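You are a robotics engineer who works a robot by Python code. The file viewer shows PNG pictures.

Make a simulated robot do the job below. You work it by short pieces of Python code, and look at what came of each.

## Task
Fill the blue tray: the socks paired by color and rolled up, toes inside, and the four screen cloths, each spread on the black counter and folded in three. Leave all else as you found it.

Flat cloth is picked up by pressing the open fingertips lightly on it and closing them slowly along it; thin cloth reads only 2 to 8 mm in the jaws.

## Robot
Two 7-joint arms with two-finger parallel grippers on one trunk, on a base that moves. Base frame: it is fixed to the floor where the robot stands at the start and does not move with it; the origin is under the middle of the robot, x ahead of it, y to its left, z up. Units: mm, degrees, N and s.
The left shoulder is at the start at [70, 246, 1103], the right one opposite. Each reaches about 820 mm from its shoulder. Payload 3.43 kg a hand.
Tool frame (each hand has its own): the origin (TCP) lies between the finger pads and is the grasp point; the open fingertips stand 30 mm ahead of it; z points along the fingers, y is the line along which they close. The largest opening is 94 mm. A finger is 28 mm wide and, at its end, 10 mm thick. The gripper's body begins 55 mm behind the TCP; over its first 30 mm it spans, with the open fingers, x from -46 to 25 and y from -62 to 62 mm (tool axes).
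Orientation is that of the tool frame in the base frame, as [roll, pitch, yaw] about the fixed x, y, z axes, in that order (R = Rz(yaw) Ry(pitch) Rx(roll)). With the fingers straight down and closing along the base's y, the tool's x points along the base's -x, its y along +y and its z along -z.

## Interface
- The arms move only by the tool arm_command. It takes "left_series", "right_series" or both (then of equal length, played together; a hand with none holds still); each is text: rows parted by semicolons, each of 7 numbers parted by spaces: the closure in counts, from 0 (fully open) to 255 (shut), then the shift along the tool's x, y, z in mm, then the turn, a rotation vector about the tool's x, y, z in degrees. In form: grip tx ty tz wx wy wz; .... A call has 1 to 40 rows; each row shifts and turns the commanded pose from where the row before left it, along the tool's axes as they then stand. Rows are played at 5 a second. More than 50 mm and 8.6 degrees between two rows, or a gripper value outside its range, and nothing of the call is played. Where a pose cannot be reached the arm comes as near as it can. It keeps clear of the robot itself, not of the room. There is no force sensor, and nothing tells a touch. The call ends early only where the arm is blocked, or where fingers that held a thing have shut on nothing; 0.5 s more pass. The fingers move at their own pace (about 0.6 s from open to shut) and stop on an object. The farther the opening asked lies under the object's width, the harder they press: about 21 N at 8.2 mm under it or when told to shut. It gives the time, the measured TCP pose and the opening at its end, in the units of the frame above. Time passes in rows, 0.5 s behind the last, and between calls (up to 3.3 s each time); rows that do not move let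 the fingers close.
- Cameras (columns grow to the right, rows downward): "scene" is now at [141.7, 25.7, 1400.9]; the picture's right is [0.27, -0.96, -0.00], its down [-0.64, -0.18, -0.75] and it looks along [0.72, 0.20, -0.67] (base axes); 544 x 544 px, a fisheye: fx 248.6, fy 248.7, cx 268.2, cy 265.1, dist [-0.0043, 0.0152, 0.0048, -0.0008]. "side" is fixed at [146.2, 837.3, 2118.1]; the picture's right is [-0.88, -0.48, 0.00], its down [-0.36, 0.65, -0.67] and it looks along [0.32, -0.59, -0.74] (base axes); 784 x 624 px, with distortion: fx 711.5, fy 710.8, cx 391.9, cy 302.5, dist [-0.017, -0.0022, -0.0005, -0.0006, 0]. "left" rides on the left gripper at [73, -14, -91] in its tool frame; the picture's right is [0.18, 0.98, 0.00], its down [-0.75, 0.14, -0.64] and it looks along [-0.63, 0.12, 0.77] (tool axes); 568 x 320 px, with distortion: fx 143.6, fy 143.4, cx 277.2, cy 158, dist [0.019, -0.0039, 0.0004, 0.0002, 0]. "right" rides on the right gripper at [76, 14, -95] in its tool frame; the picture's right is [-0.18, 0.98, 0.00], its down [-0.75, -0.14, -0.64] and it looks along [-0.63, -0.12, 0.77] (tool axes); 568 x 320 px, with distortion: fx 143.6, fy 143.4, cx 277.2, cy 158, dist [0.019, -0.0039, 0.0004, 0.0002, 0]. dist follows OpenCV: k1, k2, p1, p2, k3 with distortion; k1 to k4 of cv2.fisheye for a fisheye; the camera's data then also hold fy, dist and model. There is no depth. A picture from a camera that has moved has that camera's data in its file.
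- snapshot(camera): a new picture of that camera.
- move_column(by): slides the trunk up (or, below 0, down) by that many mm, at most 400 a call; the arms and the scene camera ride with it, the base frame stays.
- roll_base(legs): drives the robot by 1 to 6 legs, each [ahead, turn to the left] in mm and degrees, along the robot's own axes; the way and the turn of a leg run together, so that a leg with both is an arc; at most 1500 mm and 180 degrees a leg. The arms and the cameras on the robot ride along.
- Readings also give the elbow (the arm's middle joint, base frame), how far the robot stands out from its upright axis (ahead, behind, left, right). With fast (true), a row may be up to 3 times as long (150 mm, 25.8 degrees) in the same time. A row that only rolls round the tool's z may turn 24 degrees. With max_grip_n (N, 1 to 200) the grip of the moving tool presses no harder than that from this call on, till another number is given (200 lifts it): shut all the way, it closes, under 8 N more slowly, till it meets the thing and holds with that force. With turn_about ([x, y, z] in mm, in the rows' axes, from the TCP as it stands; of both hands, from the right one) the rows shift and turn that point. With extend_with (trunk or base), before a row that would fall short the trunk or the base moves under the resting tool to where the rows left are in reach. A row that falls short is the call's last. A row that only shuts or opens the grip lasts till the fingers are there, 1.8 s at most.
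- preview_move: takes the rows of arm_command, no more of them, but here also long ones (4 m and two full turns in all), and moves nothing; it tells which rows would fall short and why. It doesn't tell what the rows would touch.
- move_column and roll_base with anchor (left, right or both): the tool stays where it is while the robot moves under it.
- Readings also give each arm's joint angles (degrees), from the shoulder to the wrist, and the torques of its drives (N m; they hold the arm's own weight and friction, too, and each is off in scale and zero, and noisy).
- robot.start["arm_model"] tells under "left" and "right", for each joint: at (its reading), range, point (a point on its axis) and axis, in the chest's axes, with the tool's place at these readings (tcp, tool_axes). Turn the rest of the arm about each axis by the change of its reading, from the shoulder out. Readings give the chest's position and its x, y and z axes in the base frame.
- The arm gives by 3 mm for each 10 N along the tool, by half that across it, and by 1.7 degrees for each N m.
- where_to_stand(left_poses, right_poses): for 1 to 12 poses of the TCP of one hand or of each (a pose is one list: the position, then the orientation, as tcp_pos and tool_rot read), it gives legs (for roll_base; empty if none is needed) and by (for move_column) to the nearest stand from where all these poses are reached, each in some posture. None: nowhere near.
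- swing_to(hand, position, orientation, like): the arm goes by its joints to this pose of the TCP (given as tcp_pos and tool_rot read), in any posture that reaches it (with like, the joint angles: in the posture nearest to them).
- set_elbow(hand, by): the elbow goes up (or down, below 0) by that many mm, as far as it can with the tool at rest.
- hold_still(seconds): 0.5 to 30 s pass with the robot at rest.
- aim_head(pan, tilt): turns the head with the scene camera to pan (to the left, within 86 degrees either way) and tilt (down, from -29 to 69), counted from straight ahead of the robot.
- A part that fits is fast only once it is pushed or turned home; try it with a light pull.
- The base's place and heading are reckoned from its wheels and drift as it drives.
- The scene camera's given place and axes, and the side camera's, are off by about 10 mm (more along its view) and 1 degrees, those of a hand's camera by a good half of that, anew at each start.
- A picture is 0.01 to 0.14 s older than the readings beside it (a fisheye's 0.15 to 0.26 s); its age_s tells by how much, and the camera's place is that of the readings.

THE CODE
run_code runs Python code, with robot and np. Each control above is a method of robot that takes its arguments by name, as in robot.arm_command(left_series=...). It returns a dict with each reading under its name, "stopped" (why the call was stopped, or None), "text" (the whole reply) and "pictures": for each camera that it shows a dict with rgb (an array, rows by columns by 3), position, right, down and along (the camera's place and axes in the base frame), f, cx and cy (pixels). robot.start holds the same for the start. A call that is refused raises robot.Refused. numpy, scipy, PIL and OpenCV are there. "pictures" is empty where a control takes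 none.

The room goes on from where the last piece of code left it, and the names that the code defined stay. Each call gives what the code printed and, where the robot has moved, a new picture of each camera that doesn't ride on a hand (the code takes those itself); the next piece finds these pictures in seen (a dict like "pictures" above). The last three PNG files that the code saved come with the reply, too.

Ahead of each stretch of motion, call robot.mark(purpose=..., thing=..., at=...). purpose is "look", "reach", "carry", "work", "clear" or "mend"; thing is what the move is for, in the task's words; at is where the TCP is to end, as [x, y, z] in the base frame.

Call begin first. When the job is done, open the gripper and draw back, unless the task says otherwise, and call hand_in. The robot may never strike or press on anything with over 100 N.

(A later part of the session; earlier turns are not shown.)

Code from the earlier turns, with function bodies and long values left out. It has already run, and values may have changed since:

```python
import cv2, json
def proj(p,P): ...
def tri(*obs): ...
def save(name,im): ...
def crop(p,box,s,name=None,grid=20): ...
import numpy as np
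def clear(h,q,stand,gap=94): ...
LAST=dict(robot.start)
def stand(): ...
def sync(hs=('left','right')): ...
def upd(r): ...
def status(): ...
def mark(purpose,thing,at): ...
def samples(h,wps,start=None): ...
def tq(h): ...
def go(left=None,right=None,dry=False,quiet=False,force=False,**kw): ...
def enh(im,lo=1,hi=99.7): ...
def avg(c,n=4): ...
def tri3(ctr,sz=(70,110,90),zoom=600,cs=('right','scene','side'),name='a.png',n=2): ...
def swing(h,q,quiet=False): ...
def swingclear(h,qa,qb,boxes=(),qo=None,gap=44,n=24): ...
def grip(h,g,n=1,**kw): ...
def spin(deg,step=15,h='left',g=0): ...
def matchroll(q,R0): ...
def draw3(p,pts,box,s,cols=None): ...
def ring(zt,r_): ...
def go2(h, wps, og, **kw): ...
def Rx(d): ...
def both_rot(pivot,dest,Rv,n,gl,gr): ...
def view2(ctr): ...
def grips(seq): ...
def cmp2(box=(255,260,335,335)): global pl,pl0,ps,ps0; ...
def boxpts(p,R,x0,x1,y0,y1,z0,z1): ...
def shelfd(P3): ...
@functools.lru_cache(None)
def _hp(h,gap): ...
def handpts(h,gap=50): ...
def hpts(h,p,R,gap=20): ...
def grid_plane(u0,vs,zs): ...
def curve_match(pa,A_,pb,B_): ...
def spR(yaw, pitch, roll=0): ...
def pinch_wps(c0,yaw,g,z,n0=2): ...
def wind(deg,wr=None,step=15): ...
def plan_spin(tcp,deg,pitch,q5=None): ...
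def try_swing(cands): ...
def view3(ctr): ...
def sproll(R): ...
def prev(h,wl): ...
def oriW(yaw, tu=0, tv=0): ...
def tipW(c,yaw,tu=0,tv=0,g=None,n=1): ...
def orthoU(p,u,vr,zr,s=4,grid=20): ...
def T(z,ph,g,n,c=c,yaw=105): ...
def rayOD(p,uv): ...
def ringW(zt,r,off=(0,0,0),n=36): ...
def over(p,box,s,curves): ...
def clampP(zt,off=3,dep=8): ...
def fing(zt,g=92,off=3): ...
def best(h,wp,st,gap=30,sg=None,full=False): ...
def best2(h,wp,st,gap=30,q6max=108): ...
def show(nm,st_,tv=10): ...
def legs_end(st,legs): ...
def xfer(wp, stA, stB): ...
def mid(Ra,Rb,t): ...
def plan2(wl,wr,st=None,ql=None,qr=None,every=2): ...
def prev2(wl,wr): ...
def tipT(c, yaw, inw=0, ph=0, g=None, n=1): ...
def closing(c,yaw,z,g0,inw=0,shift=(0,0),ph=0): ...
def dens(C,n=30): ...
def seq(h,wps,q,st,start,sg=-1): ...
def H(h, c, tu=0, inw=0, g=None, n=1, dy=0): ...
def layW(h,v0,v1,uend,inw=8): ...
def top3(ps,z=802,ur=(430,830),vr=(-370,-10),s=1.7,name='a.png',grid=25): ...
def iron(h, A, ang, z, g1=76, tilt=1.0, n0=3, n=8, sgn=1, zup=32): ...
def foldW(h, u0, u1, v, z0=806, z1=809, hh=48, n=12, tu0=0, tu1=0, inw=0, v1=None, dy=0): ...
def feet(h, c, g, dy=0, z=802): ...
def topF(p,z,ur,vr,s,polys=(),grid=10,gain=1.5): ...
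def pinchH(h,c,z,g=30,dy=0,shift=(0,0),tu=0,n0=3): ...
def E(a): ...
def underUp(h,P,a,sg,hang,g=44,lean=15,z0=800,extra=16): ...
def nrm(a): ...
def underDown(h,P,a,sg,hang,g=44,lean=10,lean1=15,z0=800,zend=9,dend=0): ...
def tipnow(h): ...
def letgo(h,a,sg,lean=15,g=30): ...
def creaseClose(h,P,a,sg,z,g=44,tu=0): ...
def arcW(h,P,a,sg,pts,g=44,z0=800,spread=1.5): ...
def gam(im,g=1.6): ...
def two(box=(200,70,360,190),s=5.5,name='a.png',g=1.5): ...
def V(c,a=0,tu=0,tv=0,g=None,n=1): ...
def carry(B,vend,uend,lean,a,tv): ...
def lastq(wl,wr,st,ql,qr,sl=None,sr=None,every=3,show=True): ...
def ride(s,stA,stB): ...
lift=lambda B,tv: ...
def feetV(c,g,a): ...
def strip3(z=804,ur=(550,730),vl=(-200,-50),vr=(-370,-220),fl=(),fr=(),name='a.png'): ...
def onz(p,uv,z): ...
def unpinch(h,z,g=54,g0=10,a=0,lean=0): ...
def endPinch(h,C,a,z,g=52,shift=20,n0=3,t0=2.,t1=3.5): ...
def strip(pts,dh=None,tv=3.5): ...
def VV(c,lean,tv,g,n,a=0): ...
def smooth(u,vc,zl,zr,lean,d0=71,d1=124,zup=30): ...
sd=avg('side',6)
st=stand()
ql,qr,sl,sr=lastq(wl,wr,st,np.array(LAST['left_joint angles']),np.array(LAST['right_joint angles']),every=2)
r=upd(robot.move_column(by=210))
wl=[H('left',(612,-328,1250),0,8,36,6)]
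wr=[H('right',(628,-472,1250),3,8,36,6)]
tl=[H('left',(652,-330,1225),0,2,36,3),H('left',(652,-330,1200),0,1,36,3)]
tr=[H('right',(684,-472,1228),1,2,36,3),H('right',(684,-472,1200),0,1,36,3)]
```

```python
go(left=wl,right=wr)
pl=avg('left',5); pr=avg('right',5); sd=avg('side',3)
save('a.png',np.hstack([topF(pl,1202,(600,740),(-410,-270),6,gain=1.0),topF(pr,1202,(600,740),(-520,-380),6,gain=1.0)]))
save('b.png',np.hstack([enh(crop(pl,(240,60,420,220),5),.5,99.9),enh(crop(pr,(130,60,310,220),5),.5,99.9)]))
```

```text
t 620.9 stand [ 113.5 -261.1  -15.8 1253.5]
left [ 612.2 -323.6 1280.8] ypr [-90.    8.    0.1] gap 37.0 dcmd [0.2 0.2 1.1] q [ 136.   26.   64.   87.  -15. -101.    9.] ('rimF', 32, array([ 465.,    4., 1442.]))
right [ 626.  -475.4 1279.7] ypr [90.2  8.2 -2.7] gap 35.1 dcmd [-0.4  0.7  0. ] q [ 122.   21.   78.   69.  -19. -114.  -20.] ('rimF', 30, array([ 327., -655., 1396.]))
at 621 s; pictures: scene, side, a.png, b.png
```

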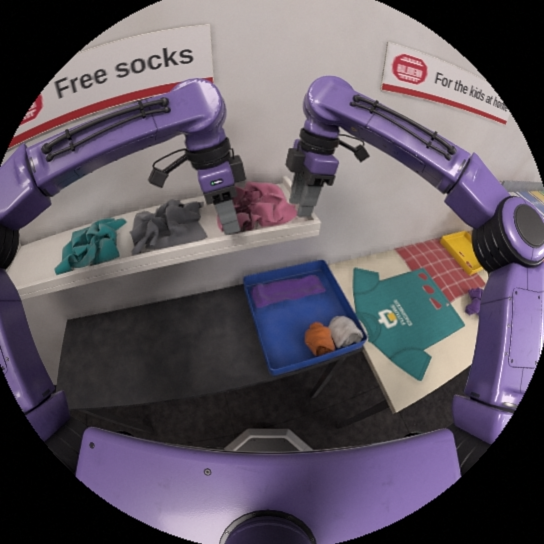

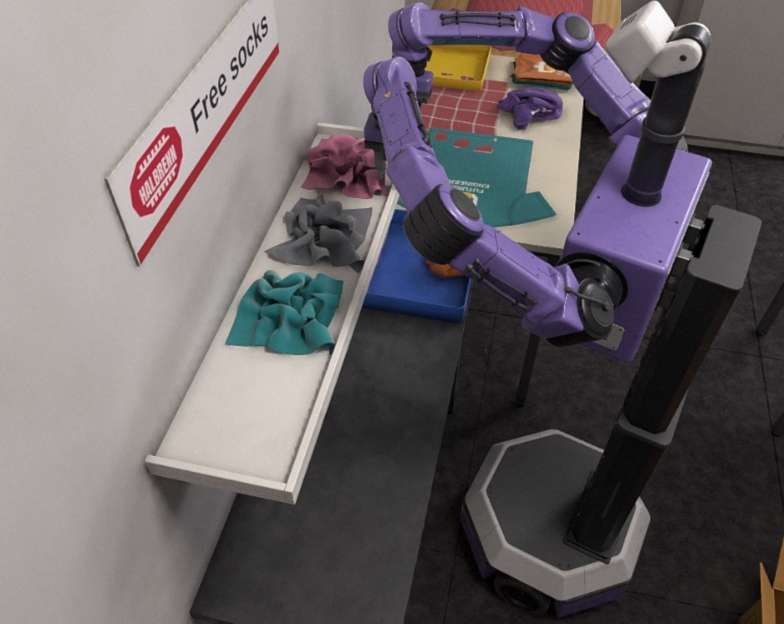

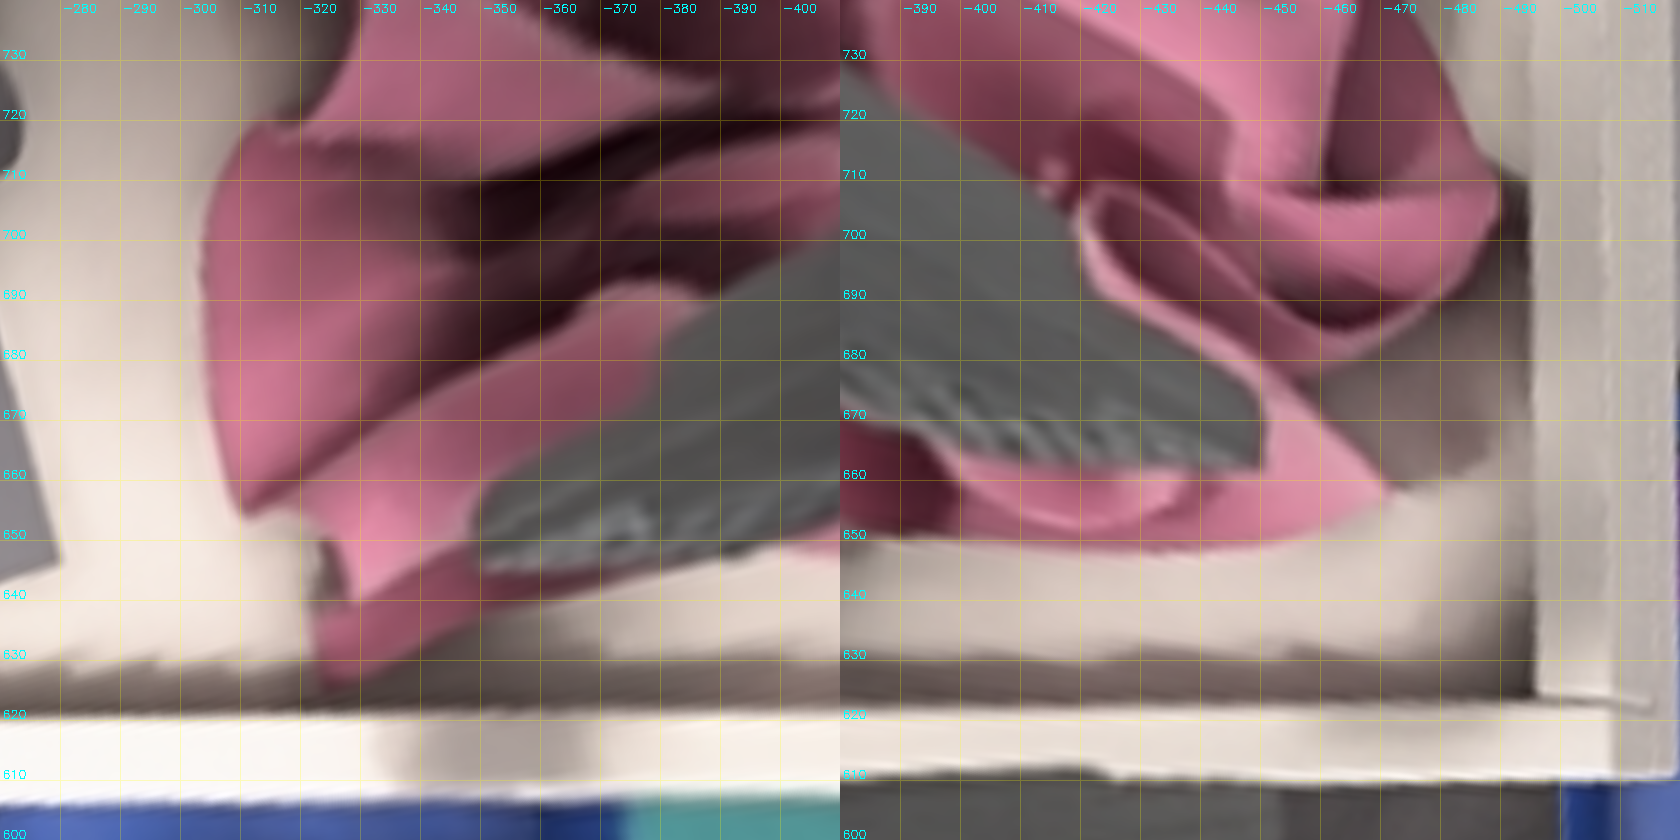

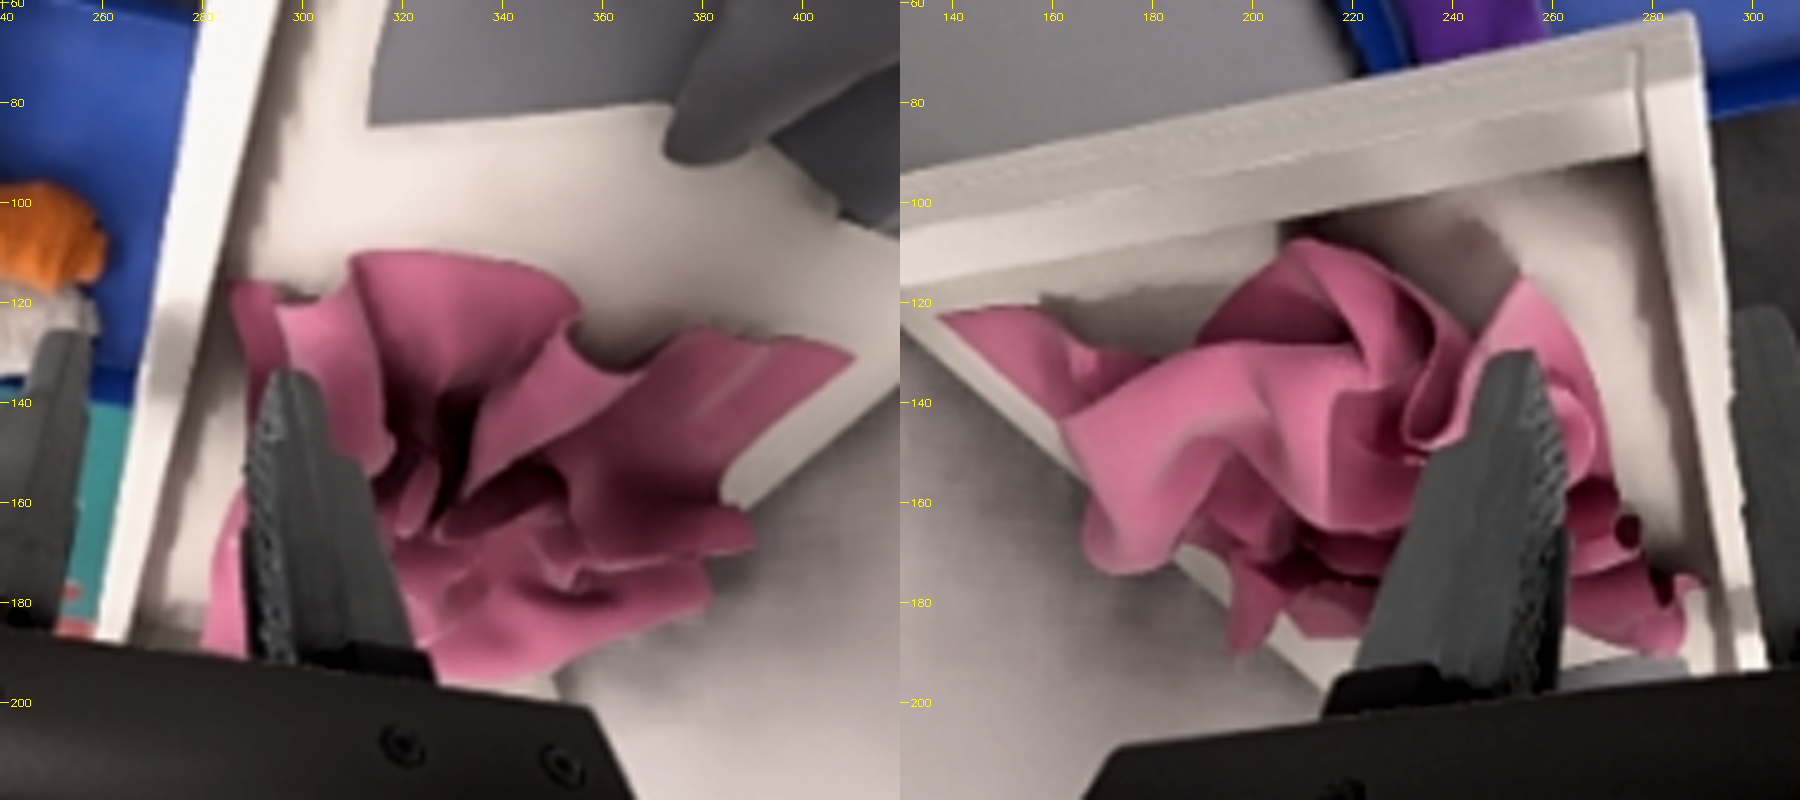

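```python
sc=avg('scene',6); sd=avg('side',6)
save('a.png',np.hstack([enh(crop(sc,(215,170,315,245),10),.5,99.9),enh(crop(sd,(340,125,400,200),10),.5,99.9)]))
print(tri((pr,(254,115.5)),(sd,(392.5,141.5))))
print(tri((pl,(285.5,116)),(pr,(289,174))))
print(tri((pl,(285.5,116)),(sd,(387,195))))
print(tri((pl,(295,120.5)),(sd,(381,191))))
print(tri((pr,(234,148)),(sd,(379,137.5))))
print([onz(sd,(392.5,141.5),z).round() for z in(1200,1210,1220,1230)],[onz(pr,(254,115.5),z).round() for z in(1200,1210,1220,1230)])
```

```text
(array([ 655.4, -477.7, 1214.2]), [0.4, 0.4])
(array([ 629.2, -329.8, 1193.2]), [2.1, 2.1])
(array([ 630.3, -329.2, 1193. ]), [3.2, 3.2])
(array([ 643.3, -329.7, 1199.9]), [2.8, 2.8])
(array([ 681.3, -454.6, 1237.9]), [2.0, 2.0])
[array([ 660., -497., 1200.]), array([ 657., -484., 1210.]), array([ 654., -470., 1220.]), array([ 651., -457., 1230.])] [array([ 659., -470., 1200.]), array([ 656., -475., 1210.]), array([ 653., -481., 1220.]), array([ 650., -487., 1230.])]
at 621 s; pictures: a.png
```

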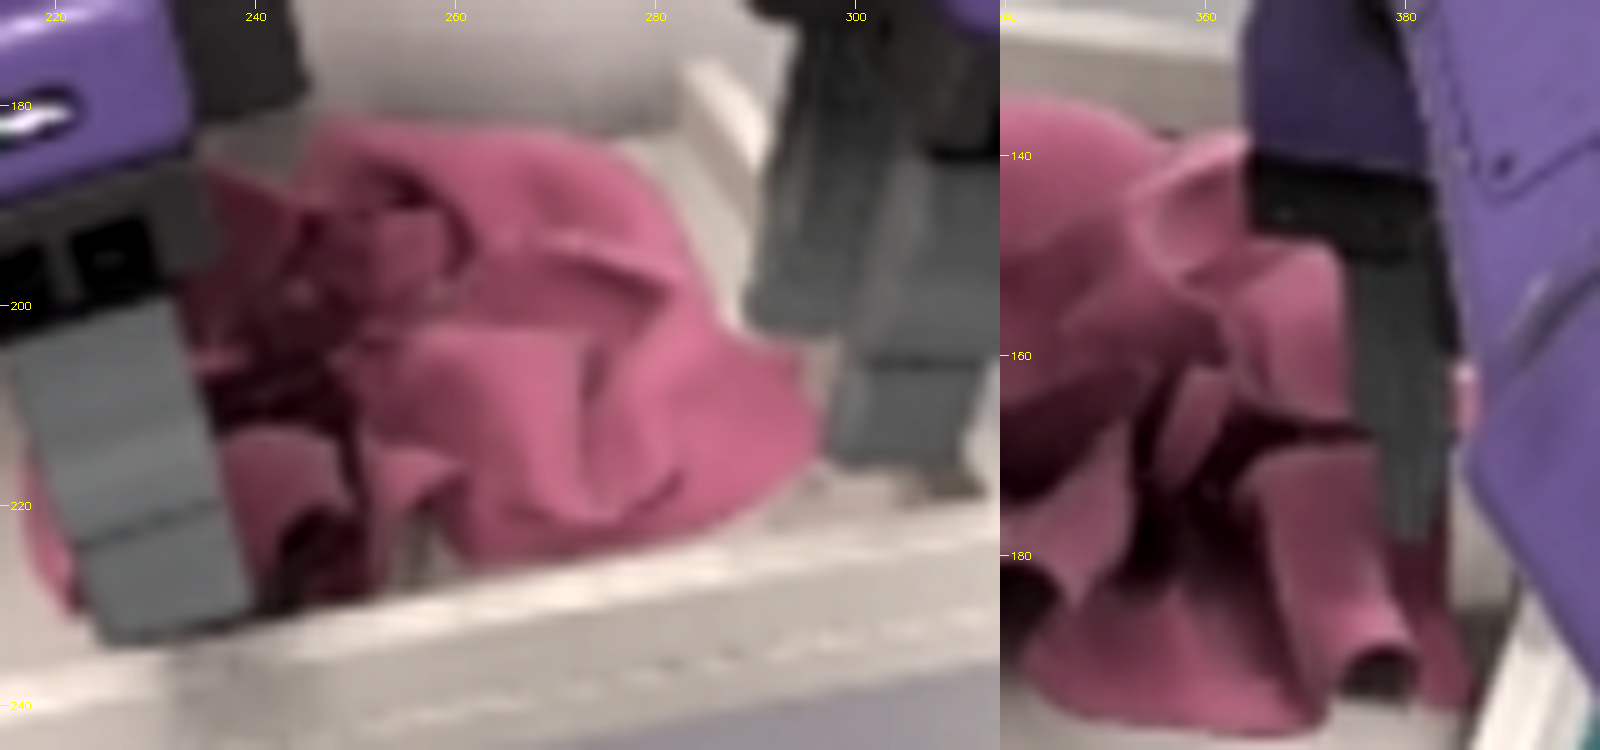

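```python
pr0=pr; pl0=pl
wl=[H('left',(655,-338,1236),0,3,34,4,12)]; wr=[H('right',(655,-476,1252),3,3,38,4,-10)]
go(left=wl,right=wr)
pl=avg('left',5); pr=avg('right',5); sc=avg('scene',4)
save('a.png',np.hstack([topF(pl,1202,(600,740),(-410,-270),6,feet('left',(655,-338),34,12),gain=1.0),topF(pr,1219,(600,740),(-520,-380),6,feet('right',(655,-476),38,-10),gain=1.0)]))
save('b.png',np.hstack([enh(crop(pr0,(190,80,290,180),9),.5,99.9),enh(crop(pr,(210,80,310,180),9),.5,99.9)]))
```

```text
t 622.3 stand [ 113.5 -261.1  -15.8 1253.5]
left [ 654.7 -336.2 1267.3] ypr [-78.2   2.9   0.2] gap 34.0 dcmd [0.  0.2 1.3] q [ 134.   17.   59.   74.  -12. -105.   16.] ('rimF', 19, array([ 471.,  -45., 1441.]))
right [ 652.6 -477.3 1282.3] ypr [80.   3.3 -3. ] gap 38.1 dcmd [-0.6  0.   0.4] q [ 123.   13.   73.   60.  -18. -116.  -13.] ('rimF', 32, array([ 340., -621., 1404.]))
at 622 s; pictures: scene, side, a.png, b.png
```

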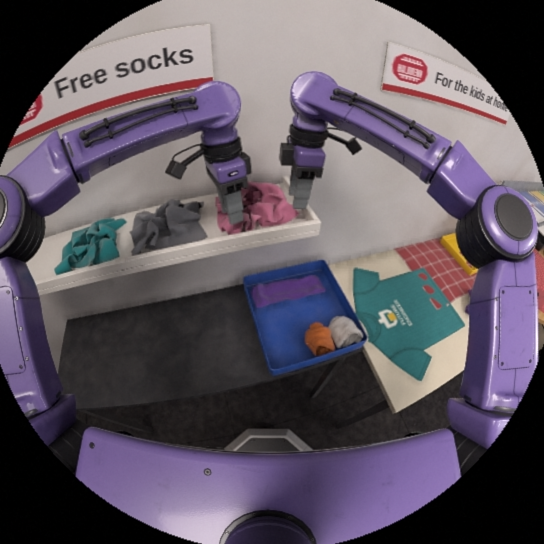

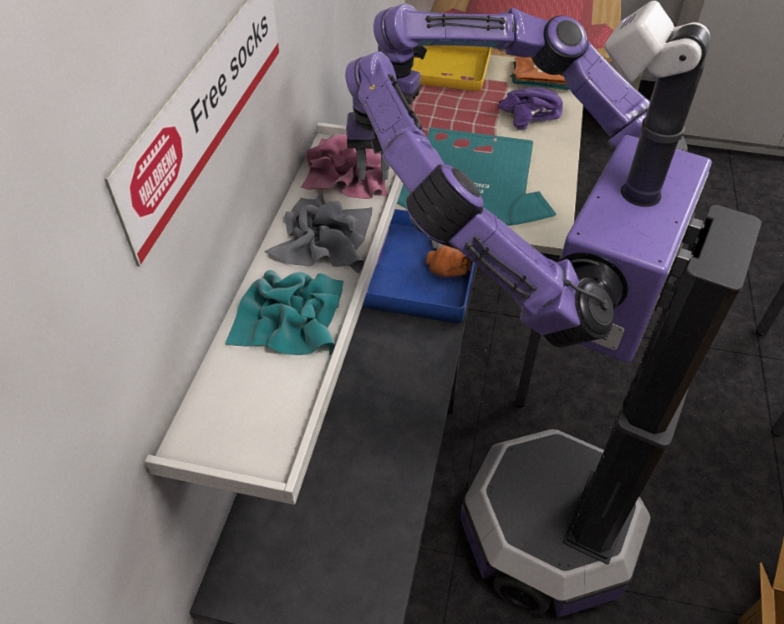

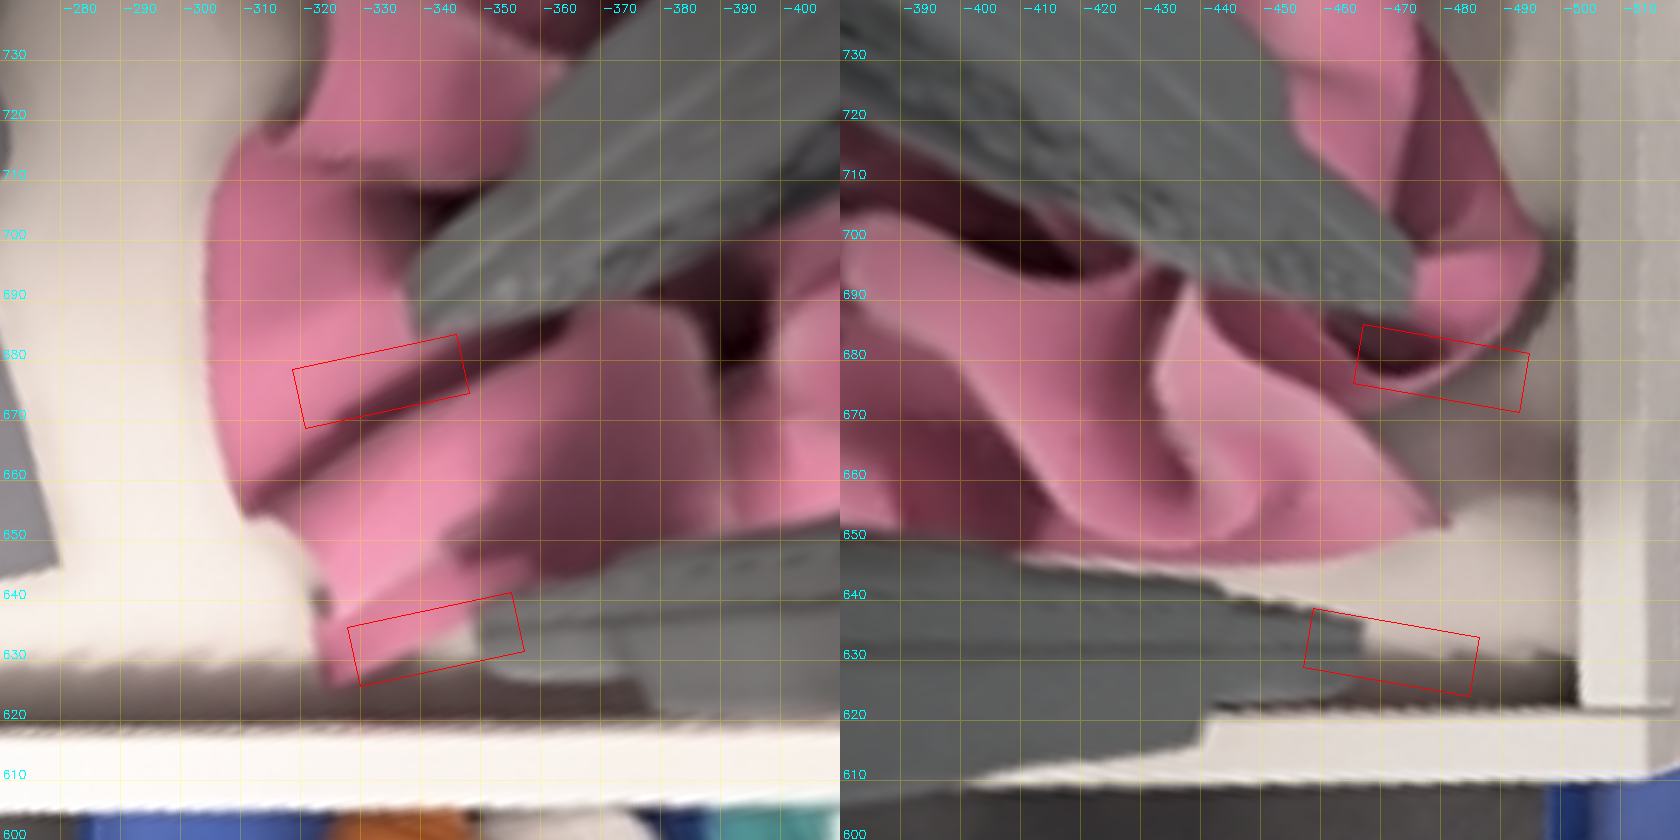

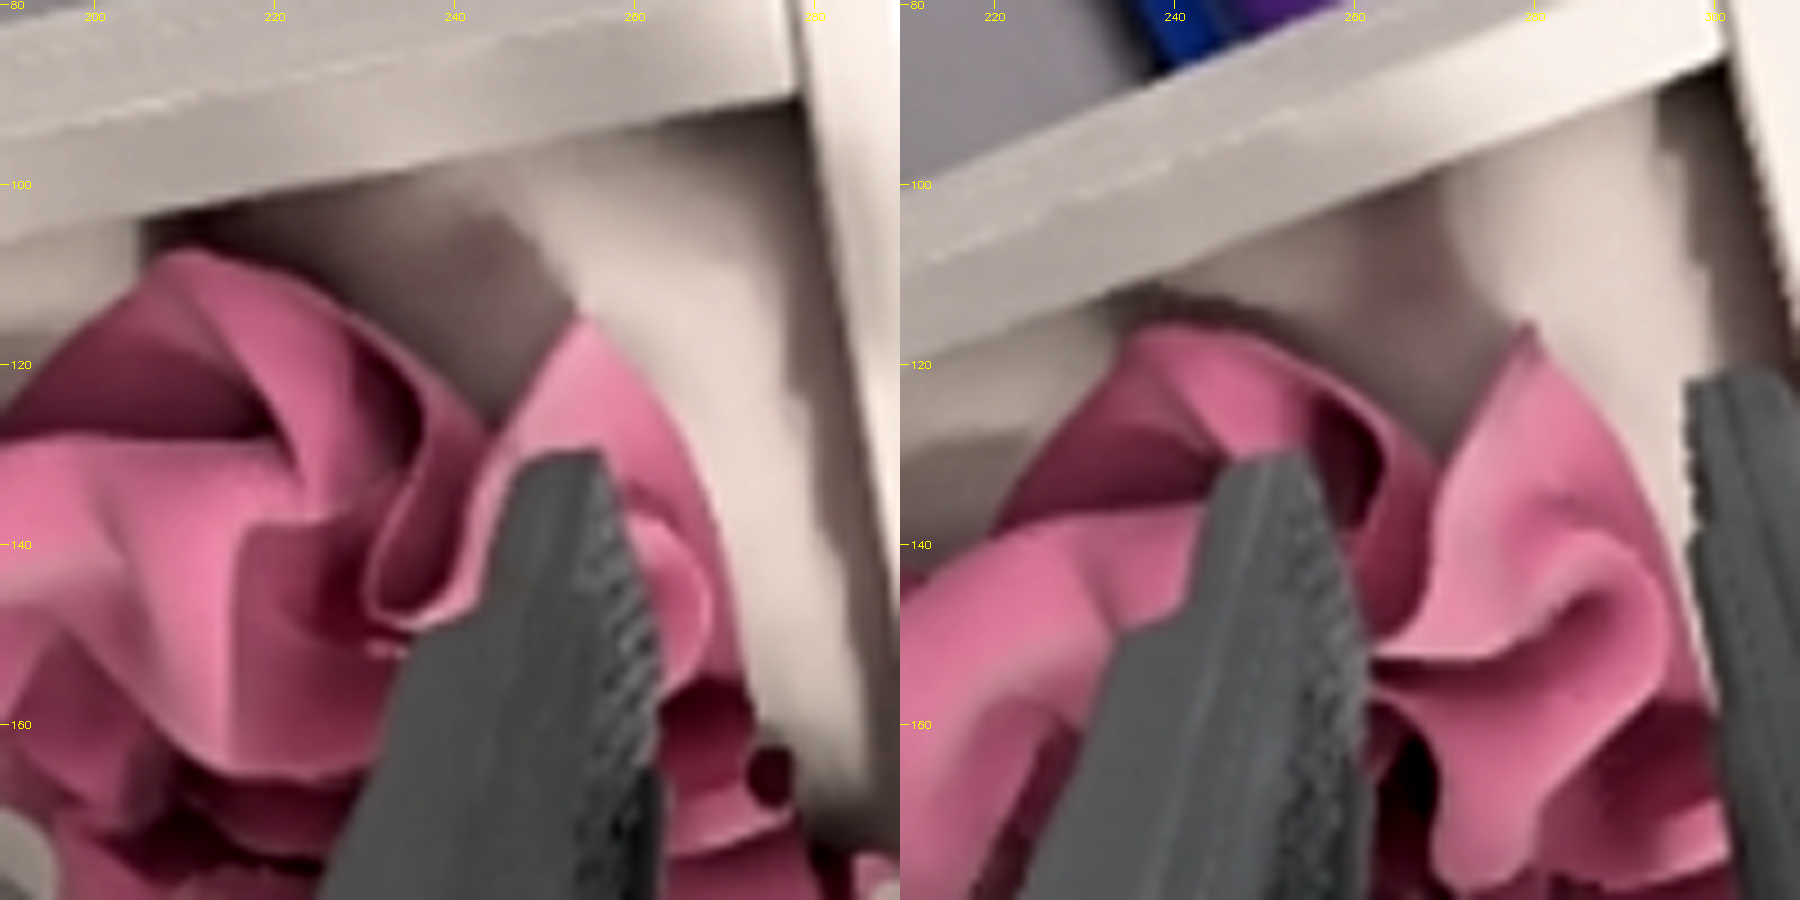

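```python
for a,b in(((254,114.5),(279.3,115.3)),((208,108.5),(236,117.5)),((236.5,126),(263,131)),((228,114.5),(256,122.5))):
    print(tri((pr0,a),(pr,b)))
# corner vs scene
print(proj(sc,np.array([[652,-481,1219.],[678,-458,1243],[690,-480,1215]])))
def drawF(p,h,c,g,dy,z0,z1,box,s):
    im=enh(crop(p,box,s),.5,99.9).copy()
    for P in feet(h,c,g,dy):
        for z,col in((z0,(0,255,0)),(z1,(255,255,0))):
            uv=proj(p,np.c_[P,np.full(4,z)]); cv2.polylines(im,[((uv+.5-np.array(box[:2]))*s).round().astype(np.int32)],True,col,1)
    return im
save('a.png',np.hstack([drawF(pr0,'right',(655,-477),30,-10,1206,1235,(190,80,290,180),9),drawF(sc,'right',(655,-477),30,-10,1206,1235,(260,180,320,240),15)]))
```

```text
(array([ 652.2, -483.2, 1221.8]), [0.2, 0.2])
(array([ 705.2, -491.8, 1208.5]), [0.1, 0.1])
(array([ 681.9, -464.2, 1209.4]), [0.4, 0.4])
(array([ 687.2, -477.4, 1204.9]), [1.7, 1.7])
[[298.67400395 212.41466854]
 [285.39302782 198.31617778]
 [292.31228838 204.59841045]]
at 622 s; pictures: a.png
```

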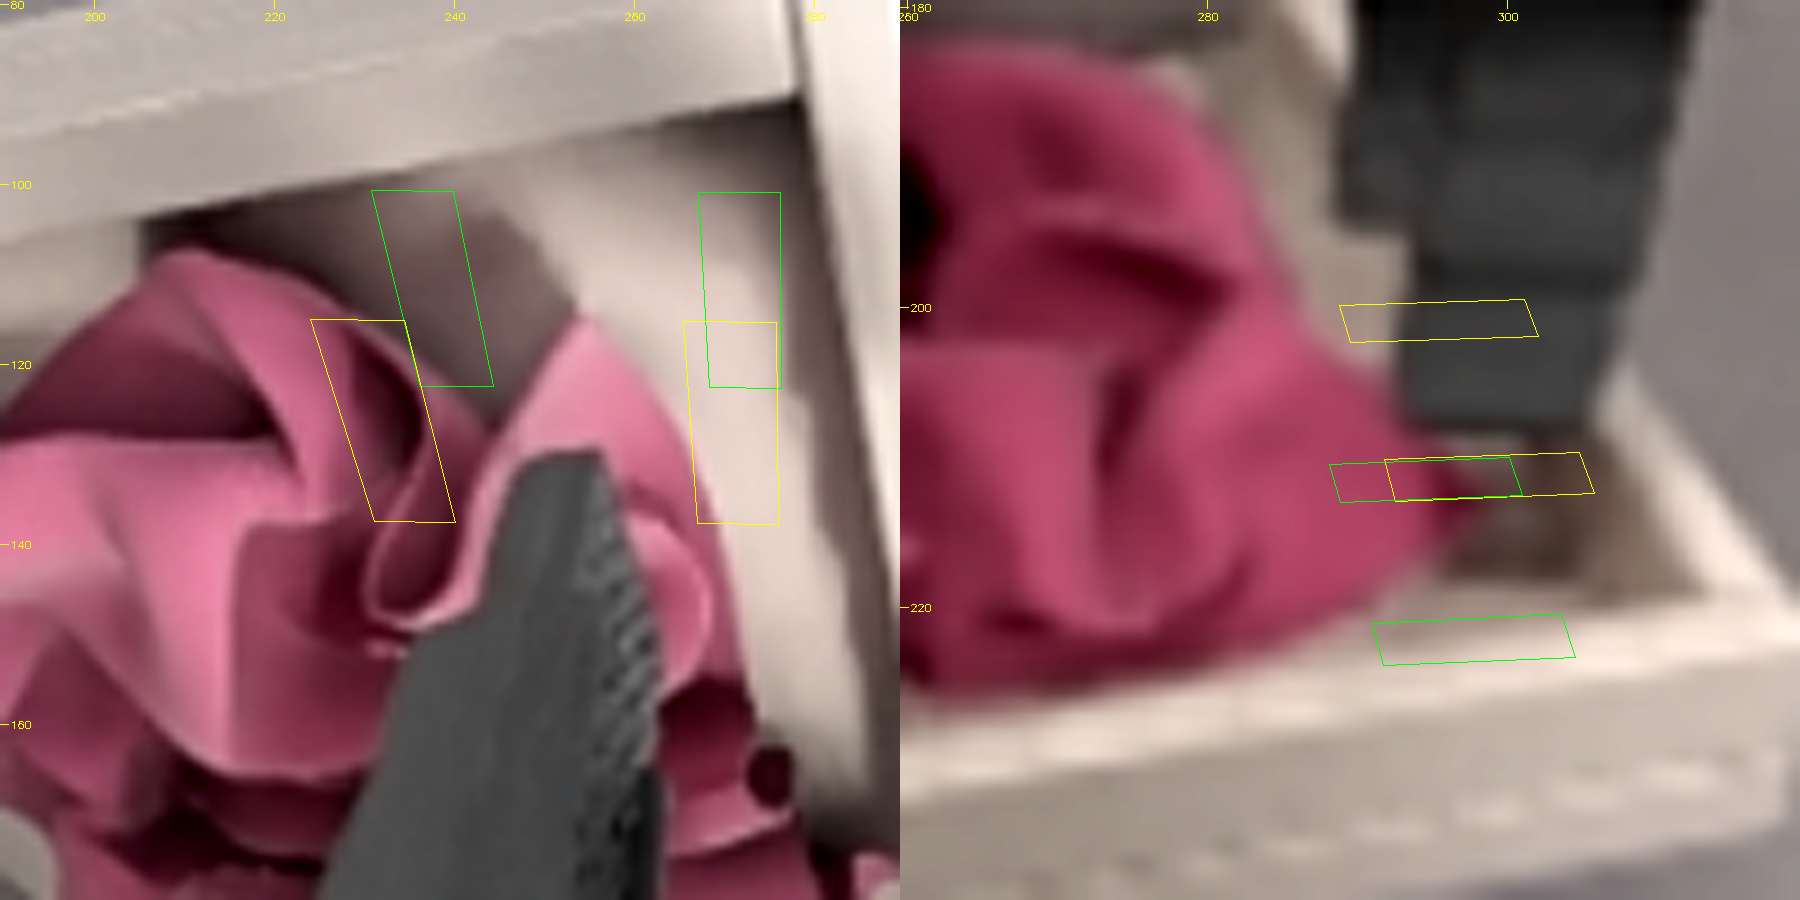

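```python
wl=[H('left',(655,-336,1215),0,2,34,3,14),H('left',(655,-336,1199.6),0,1,34,3,14),H('left',(655,-336,1199.6),0,1,34,1,14),H('left',(653,-336,1200.2),0,1,14,5,14),H('left',(652,-336,1201),0,1,0,1,14),H('left',(652,-336,1202),0,1,0,3,14)]
wr=[H('right',(655,-477.5,1228),3,2,30,3,-10),H('right',(655.5,-475,1207),3,2,30,3,-10),H('right',(656,-472,1206),3,2,30,1,-10),H('right',(657,-470,1206),3,2,14,5,-10),H('right',(657,-470,1206),3,2,0,1,-10),H('right',(657,-470,1207),3,2,0,3,-10)]
_=lastq(wl,wr,stand(),np.array(LAST['left_joint angles']),np.array(LAST['right_joint angles']),every=3)
mark('reach','pink screen cloth, near corners',(655,-403,1234))
go(left=wl,right=wr)
pl=avg('left',4); pr=avg('right',4)
two((215,80,335,180),7.4,'a.png',1.0)
```

```text
0 [ 655. -336. 1260.] (array([ 133,   17,   59,   75,  -13, -104,   17]), ('rimF', 12)) | [ 653. -478. 1276.] (array([ 123,   13,   72,   60,  -19, -115,  -13]), ('rimF', 26)) 42
3 [ 655. -335. 1238.] (array([ 132,   17,   58,   77,  -15, -101,   17]), ('rimF', 4)) | [ 653. -478. 1250.] (array([ 121,   14,   72,   64,  -23, -112,  -13]), ('rimR', 2)) 38
6 [ 655. -335. 1230.] (array([ 132,   17,   57,   77,  -16, -101,   17]), ('rimF', 4)) | [ 654. -473. 1236.] (array([ 119,   15,   73,   65,  -26, -110,  -13]), ('rimR', 4)) 30
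9 [ 654. -335. 1230.] (array([ 132,   17,   58,   77,  -16, -101,   18]), ('rimF', 9)) | [ 655. -471. 1236.] (array([ 119,   14,   73,   65,  -26, -111,  -13]), ('rimR', 6)) 28
12 [ 652. -335. 1231.] (array([ 131,   17,   59,   78,  -17, -102,   19]), ('shelf', 11)) | [ 655. -471. 1236.] (array([ 119,   14,   73,   65,  -26, -111,  -13]), ('rimR', 8)) 28
15 [ 652. -335. 1232.] (array([ 131,   17,   59,   78,  -17, -102,   19]), ('shelf', 12)) | [ 655. -471. 1237.] (array([ 119,   14,   73,   65,  -25, -111,  -12]), ('rimR', 8)) 28
right rows 16 bad [] clear (('rimR', 0), 4) margin 36.0 J2 maxdq 2.0 qend [ 119.   14.   73.   65.  -25. -111.  -12.] elb [ 348. -628. 1386.]
Traceback (most recent call last):
  File "code291", line 5, in <module>
    go(left=wl,right=wr)
    ~~^^^^^^^^^^^^^^^^^^
  File "code38", line 26, in go
    if not good and not force: raise Short('model says out of reach')
                               ^^^^^^^^^^^^^^^^^^^^^^^^^^^^^^^^^^^^^^
Short: model says out of reach
at 622 s; pictures: none, as the robot has not moved
```

```python
wr=[H('right',(655,-475,1230),3,2,30,3,-8),H('right',(655.5,-472,1207),3,2,30,3,-8),H('right',(656,-471,1206),3,2,30,1,-8),H('right',(657,-470,1206),3,2,14,5,-8),H('right',(657,-470,1206),3,2,0,1,-8),H('right',(657,-470,1207),3,2,0,3,-8)]
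_=lastq(wl,wr,stand(),np.array(LAST['left_joint angles']),np.array(LAST['right_joint angles']),every=1)
go(left=wl,right=wr,force=True)
pl=avg('left',4); pr=avg('right',4)
two((215,80,335,180),7.4,'a.png',1.0)
```

```text
0 [ 655. -336. 1260.] (array([ 133,   17,   59,   75,  -13, -104,   17]), ('rimF', 12)) | [ 653. -477. 1276.] (array([ 123,   13,   72,   60,  -19, -115,  -14]), ('rimF', 27)) 42
1 [ 655. -335. 1252.] (array([ 133,   17,   59,   76,  -14, -103,   17]), ('rimF', 6)) | [ 653. -476. 1268.] (array([ 122,   13,   72,   61,  -20, -115,  -14]), ('rimF', 19)) 40
2 [ 655. -335. 1245.] (array([ 133,   17,   58,   76,  -15, -102,   18]), ('rimF', 4)) | [ 653. -476. 1260.] (array([ 121,   14,   73,   62,  -22, -114,  -15]), ('rimF', 13)) 38
3 [ 655. -335. 1238.] (array([ 132,   17,   58,   77,  -15, -101,   17]), ('rimF', 4)) | [ 653. -475. 1251.] (array([ 121,   14,   73,   64,  -23, -112,  -15]), ('rimR', 5)) 35
4 [ 655. -335. 1232.] (array([ 132,   17,   57,   77,  -16, -101,   17]), ('rimF', 4)) | [ 654. -474. 1242.] (array([ 120,   15,   73,   65,  -25, -111,  -15]), ('rimR', 4)) 33
5 [ 655. -335. 1230.] (array([ 132,   17,   57,   77,  -16, -101,   17]), ('rimF', 4)) | [ 654. -473. 1237.] (array([ 119,   15,   73,   65,  -25, -111,  -15]), ('rimR', 5)) 30
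6 [ 655. -335. 1230.] (array([ 132,   17,   57,   77,  -16, -101,   17]), ('rimF', 4)) | [ 654. -472. 1236.] (array([ 119,   15,   73,   65,  -25, -110,  -15]), ('rimR', 6)) 29
7 [ 655. -335. 1230.] (array([ 132,   17,   57,   77,  -16, -101,   17]), ('rimF', 6)) | [ 655. -471. 1236.] (array([ 119,   14,   73,   65,  -25, -110,  -15]), ('rimR', 6)) 29
8 [ 654. -335. 1230.] (array([ 132,   17,   57,   77,  -16, -101,   17]), ('rimF', 8)) | [ 655. -471. 1236.] (array([ 119,   14,   73,   65,  -25, -111,  -15]), ('rimR', 7)) 29
9 [ 654. -335. 1230.] (array([ 132,   17,   58,   77,  -16, -101,   18]), ('rimF', 9)) | [ 655. -471. 1236.] (array([ 119,   14,   73,   65,  -25, -111,  -15]), ('rimR', 7)) 28
10 [ 653. -335. 1230.] (array([ 131,   17,   58,   77,  -16, -101,   18]), ('shelf', 10)) | [ 655. -471. 1236.] (array([ 119,   14,   73,   65,  -25, -110,  -15]), ('rimR', 7)) 28
11 [ 653. -335. 1230.] (array([ 131,   17,   58,   78,  -16, -101,   18]), ('shelf', 10)) | [ 655. -471. 1236.] (array([ 119,   14,   73,   65,  -25, -110,  -15]), ('rimR', 8)) 28
12 [ 652. -335. 1231.] (array([ 131,   17,   59,   78,  -17, -102,   19]), ('shelf', 11)) | [ 655. -471. 1236.] (array([ 119,   14,   73,   65,  -25, -110,  -15]), ('rimR', 8)) 28
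13 [ 652. -335. 1231.] (array([ 131,   17,   59,   78,  -17, -102,   19]), ('shelf', 11)) | [ 655. -471. 1236.] (array([ 119,   14,   73,   65,  -25, -111,  -15]), ('rimR', 8)) 28
14 [ 652. -335. 1232.] (array([ 131,   17,   59,   78,  -17, -102,   19]), ('shelf', 11)) | [ 655. -471. 1237.] (array([ 119,   14,   73,   65,  -25, -111,  -15]), ('rimR', 8)) 28
15 [ 652. -335. 1232.] (array([ 131,   17,   59,   78,  -17, -102,   19]), ('shelf', 12)) | [ 655. -471. 1237.] (array([ 119,   14,   73,   65,  -25, -111,  -15]), ('rimR', 8)) 28
t 627.0 stand [ 113.6 -261.1  -15.8 1254.4]
left [ 652.4 -335.8 1232.9] ypr [-76.    0.9   0.1] gap 2.7 dcmd [ 0.6 -0.3  0.9] q [ 132.   17.   58.   78.  -16. -101.   18.] ('shelf', 13, array([ 478.,  -45., 1433.]))
right [ 655.1 -470.9 1237. ] ypr [81.8  2.  -2.9] gap 1.6 dcmd [-0.2 -0.1  0.1] q [ 119.   14.   73.   65.  -25. -111.  -14.] ('rimR', 9, array([ 348., -628., 1387.]))
at 627 s; pictures: scene, side, a.png
```

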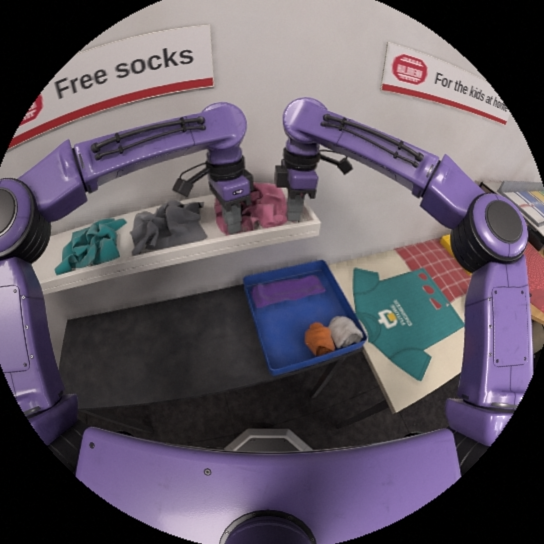

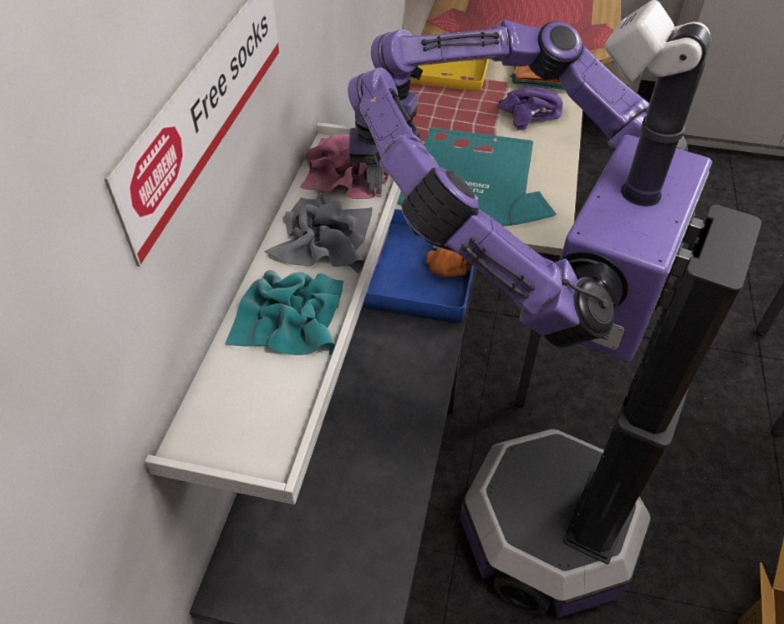

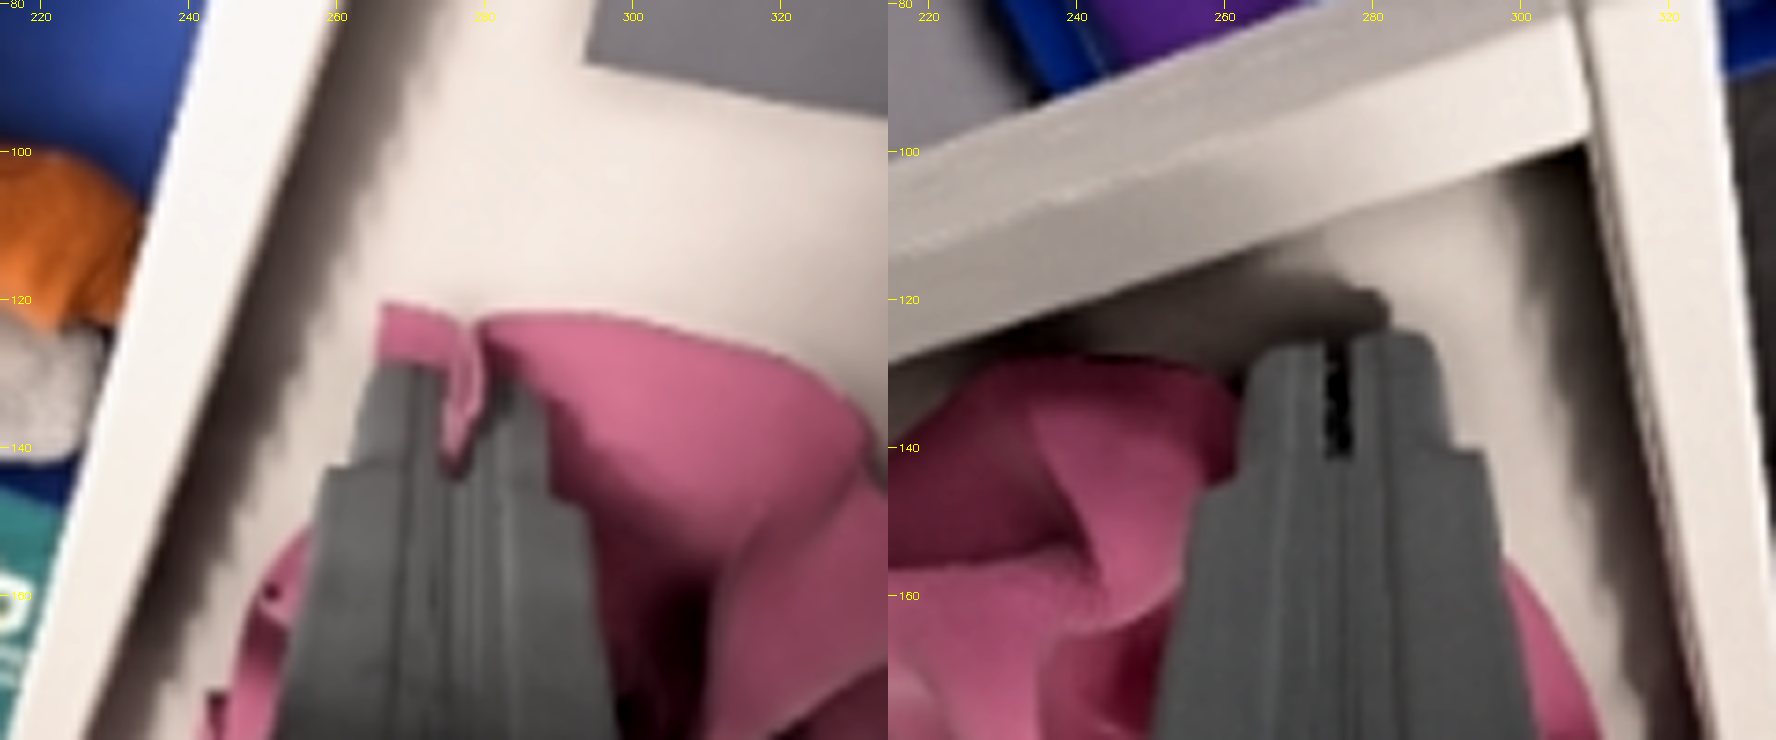

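```python
st=stand(); sB=legs_end(st,[[0,16]]); print(sB)
def back(wp,stA,stB):   # waypoint meant at stand stB, expressed at stand stA
    p,R=ride((wp[1],wp[2]),stB,stA); return (wp[0],p,R,wp[3])
vL,vR=-52,-282
hl=back(H('left',(398,vL,1165),-20,8,0,9),st,sB); hr=back(H('right',(398,vR,1165),-20,8,0,9),st,sB)
wl=[H('left',(648,-335,1240),0,2,0,3,10),H('left',(610,-322,1275),-2,5,0,4,2),H('left',(530,-270,1272),-8,8,0,5,-8),hl]
wr=[H('right',(650,-474,1245),2,2,0,3,-6),H('right',(612,-492,1278),0,5,0,4,-4),H('right',(510,-484,1272),-6,8,0,5,-8),hr]
ql,qr,sl,sr=lastq(wl,wr,st,np.array(LAST['left_joint angles']),np.array(LAST['right_joint angles']),every=2)
SS={'left':samples('left',wl),'right':samples('right',wr)}
print([round(np.linalg.norm((a[0]+30*a[1][:,2])-(b[0]+30*b[1][:,2]))) for a,b in zip(SS['left'],SS['right'])])
prev2(wl,wr)
sC=(sB[0],sB[1],sB[2],sB[3]-210)
_=lastq(layW('left',vL,-66,708),layW('right',vR,-296,708),sC,ql,qr,ride(sl,st,sC),ride(sr,st,sC),every=3)
```

```text
(np.float64(113.61352626542673), np.float64(-261.10332356643573), np.float64(0.22554405008264844), np.float64(1254.4))
0 [ 651. -335. 1242.] (array([ 133,   17,   58,   77,  -15, -102,   17]), ('rimF', 15)) | [ 654. -472. 1247.] (array([ 120,   14,   73,   64,  -23, -112,  -15]), ('rimR', 8)) 31
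2 [ 648. -334. 1270.] (array([ 134,   18,   61,   75,  -13, -107,   16]), ('rimF', 25)) | [ 649. -475. 1275.] (array([ 122,   13,   73,   61,  -19, -117,  -15]), ('rimR', 27)) 38
4 [ 634. -329. 1293.] (array([ 135,   20,   63,   77,  -10, -110,   15]), ('rimF', 44)) | [ 635. -486. 1296.] (array([ 124,   16,   74,   62,  -14, -121,  -15]), ('rimR', 47)) 64
6 [ 611. -319. 1305.] (array([ 137,   24,   65,   82,   -9, -110,   14]), ('rimF', 55)) | [ 612. -495. 1308.] (array([ 126,   20,   75,   67,  -12, -122,  -13]), ('rimR', 59)) 90
8 [ 581. -303. 1304.] (array([ 140,   28,   65,   89,   -6, -109,   12]), ('rimF', 57)) | [ 576. -493. 1307.] (array([ 129,   26,   75,   77,   -9, -122,   -8]), ('rimF', 61)) 110
10 [ 548. -279. 1303.] (array([ 144,   34,   64,   98,   -3, -109,   10]), ('rimF', 73)) | [ 531. -491. 1304.] (array([ 132,   32,   73,   88,   -6, -119,   -3]), ('rimF', 87)) 136
12 [ 523. -253. 1297.] (array([ 146,   40,   63,  105,    0, -110,    9]), ('rimF', 90)) | [ 496. -483. 1297.] (array([ 134,   36,   73,   96,   -3, -118,    1]), ('rimF', 113)) 158
14 [ 501. -221. 1275.] (array([ 147,   47,   62,  113,   -1, -110,    9]), ('rimF', 99)) | [ 462. -458. 1274.] (array([ 135,   38,   72,  105,   -3, -112,    5]), ('rimF', 125)) 166
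16 [ 482. -186. 1243.] (array([ 148,   55,   59,  122,   -2, -111,    9]), ('rimF', 77)) | [ 431. -422. 1242.] (array([ 134,   37,   73,  112,   -6, -104,    9]), ('rimF', 121)) 167
18 [ 466. -156. 1212.] (array([ 147,   63,   56,  128,   -5, -113,    8]), ('rimF', 68)) | [ 406. -388. 1212.] (array([132,  34,  73, 118,  -9, -95,  11]), ('rimF', 129)) 165
20 [ 456. -137. 1193.] (array([ 147,   68,   53,  132,   -5, -115,    8]), ('rimF', 68)) | [ 390. -366. 1193.] (array([129,  32,  74, 120, -10, -91,  14]), ('rimF', 136)) 164
[135, 137, 139, 144, 153, 163, 170, 176, 184, 194, 205, 215, 224, 229, 232, 233, 233, 232, 230, 230, 230]
21 every row is in reach
0 [411. -48. 971.] (array([ 143,   68,   54,  132,   -8, -114,    7]), ('rimF', 78)) | [ 411. -286.  971.] (array([127,  32,  74, 120, -12, -90,  14]), ('rimF', 79)) 164
3 [426. -48. 918.] (array([ 136,   66,   51,  130,  -18, -106,    0]), ('rimF', 85)) | [ 426. -286.  918.] (array([121,  30,  69, 119, -19, -85,   9]), ('trayN', 72)) 164
6 [461. -51. 881.] (array([ 127,   61,   52,  124,  -25, -100,   -6]), ('rimF', 89)) | [ 461. -289.  881.] (array([115,  29,  67, 113, -24, -84,   5]), ('trayL', 56)) 164
9 [506. -55. 861.] (array([119,  55,  55, 114, -27, -98, -11]), ('top', 86)) | [ 506. -293.  861.] (array([109,  28,  68, 104, -27, -88,   2]), ('trayL', 43)) 164
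12 [554. -58. 850.] (array([114,  49,  58, 104, -29, -97, -15]), ('top', 78)) | [ 554. -297.  850.] (array([107,  25,  67,  95, -27, -90,  -3]), ('trayL', 36)) 164
15 [601. -60. 846.] (array([111,  44,  60,  94, -29, -97, -20]), ('top', 78)) | [ 601. -298.  846.] (array([104,  22,  69,  84, -29, -93,  -7]), ('trayL', 34)) 164
18 [652. -61. 844.] (array([108,  38,  61,  81, -29, -97, -25]), ('wall', 76)) | [ 652. -299.  844.] (array([101,  17,  70,  72, -30, -96, -12]), ('trayL', 35)) 164
21 [695. -62. 843.] (array([105,  32,  62,  70, -29, -97, -30]), ('wall', 44)) | [ 695. -300.  843.] (array([ 99,  12,  70,  59, -30, -97, -18]), ('trayL', 36)) 164
23 [712. -62. 842.] (array([104,  30,  63,  66, -30, -96, -32]), ('wall', 33)) | [ 712. -300.  842.] (array([ 99,  10,  70,  54, -31, -97, -20]), ('wall', 33)) 164
at 627 s; pictures: scene, side
```

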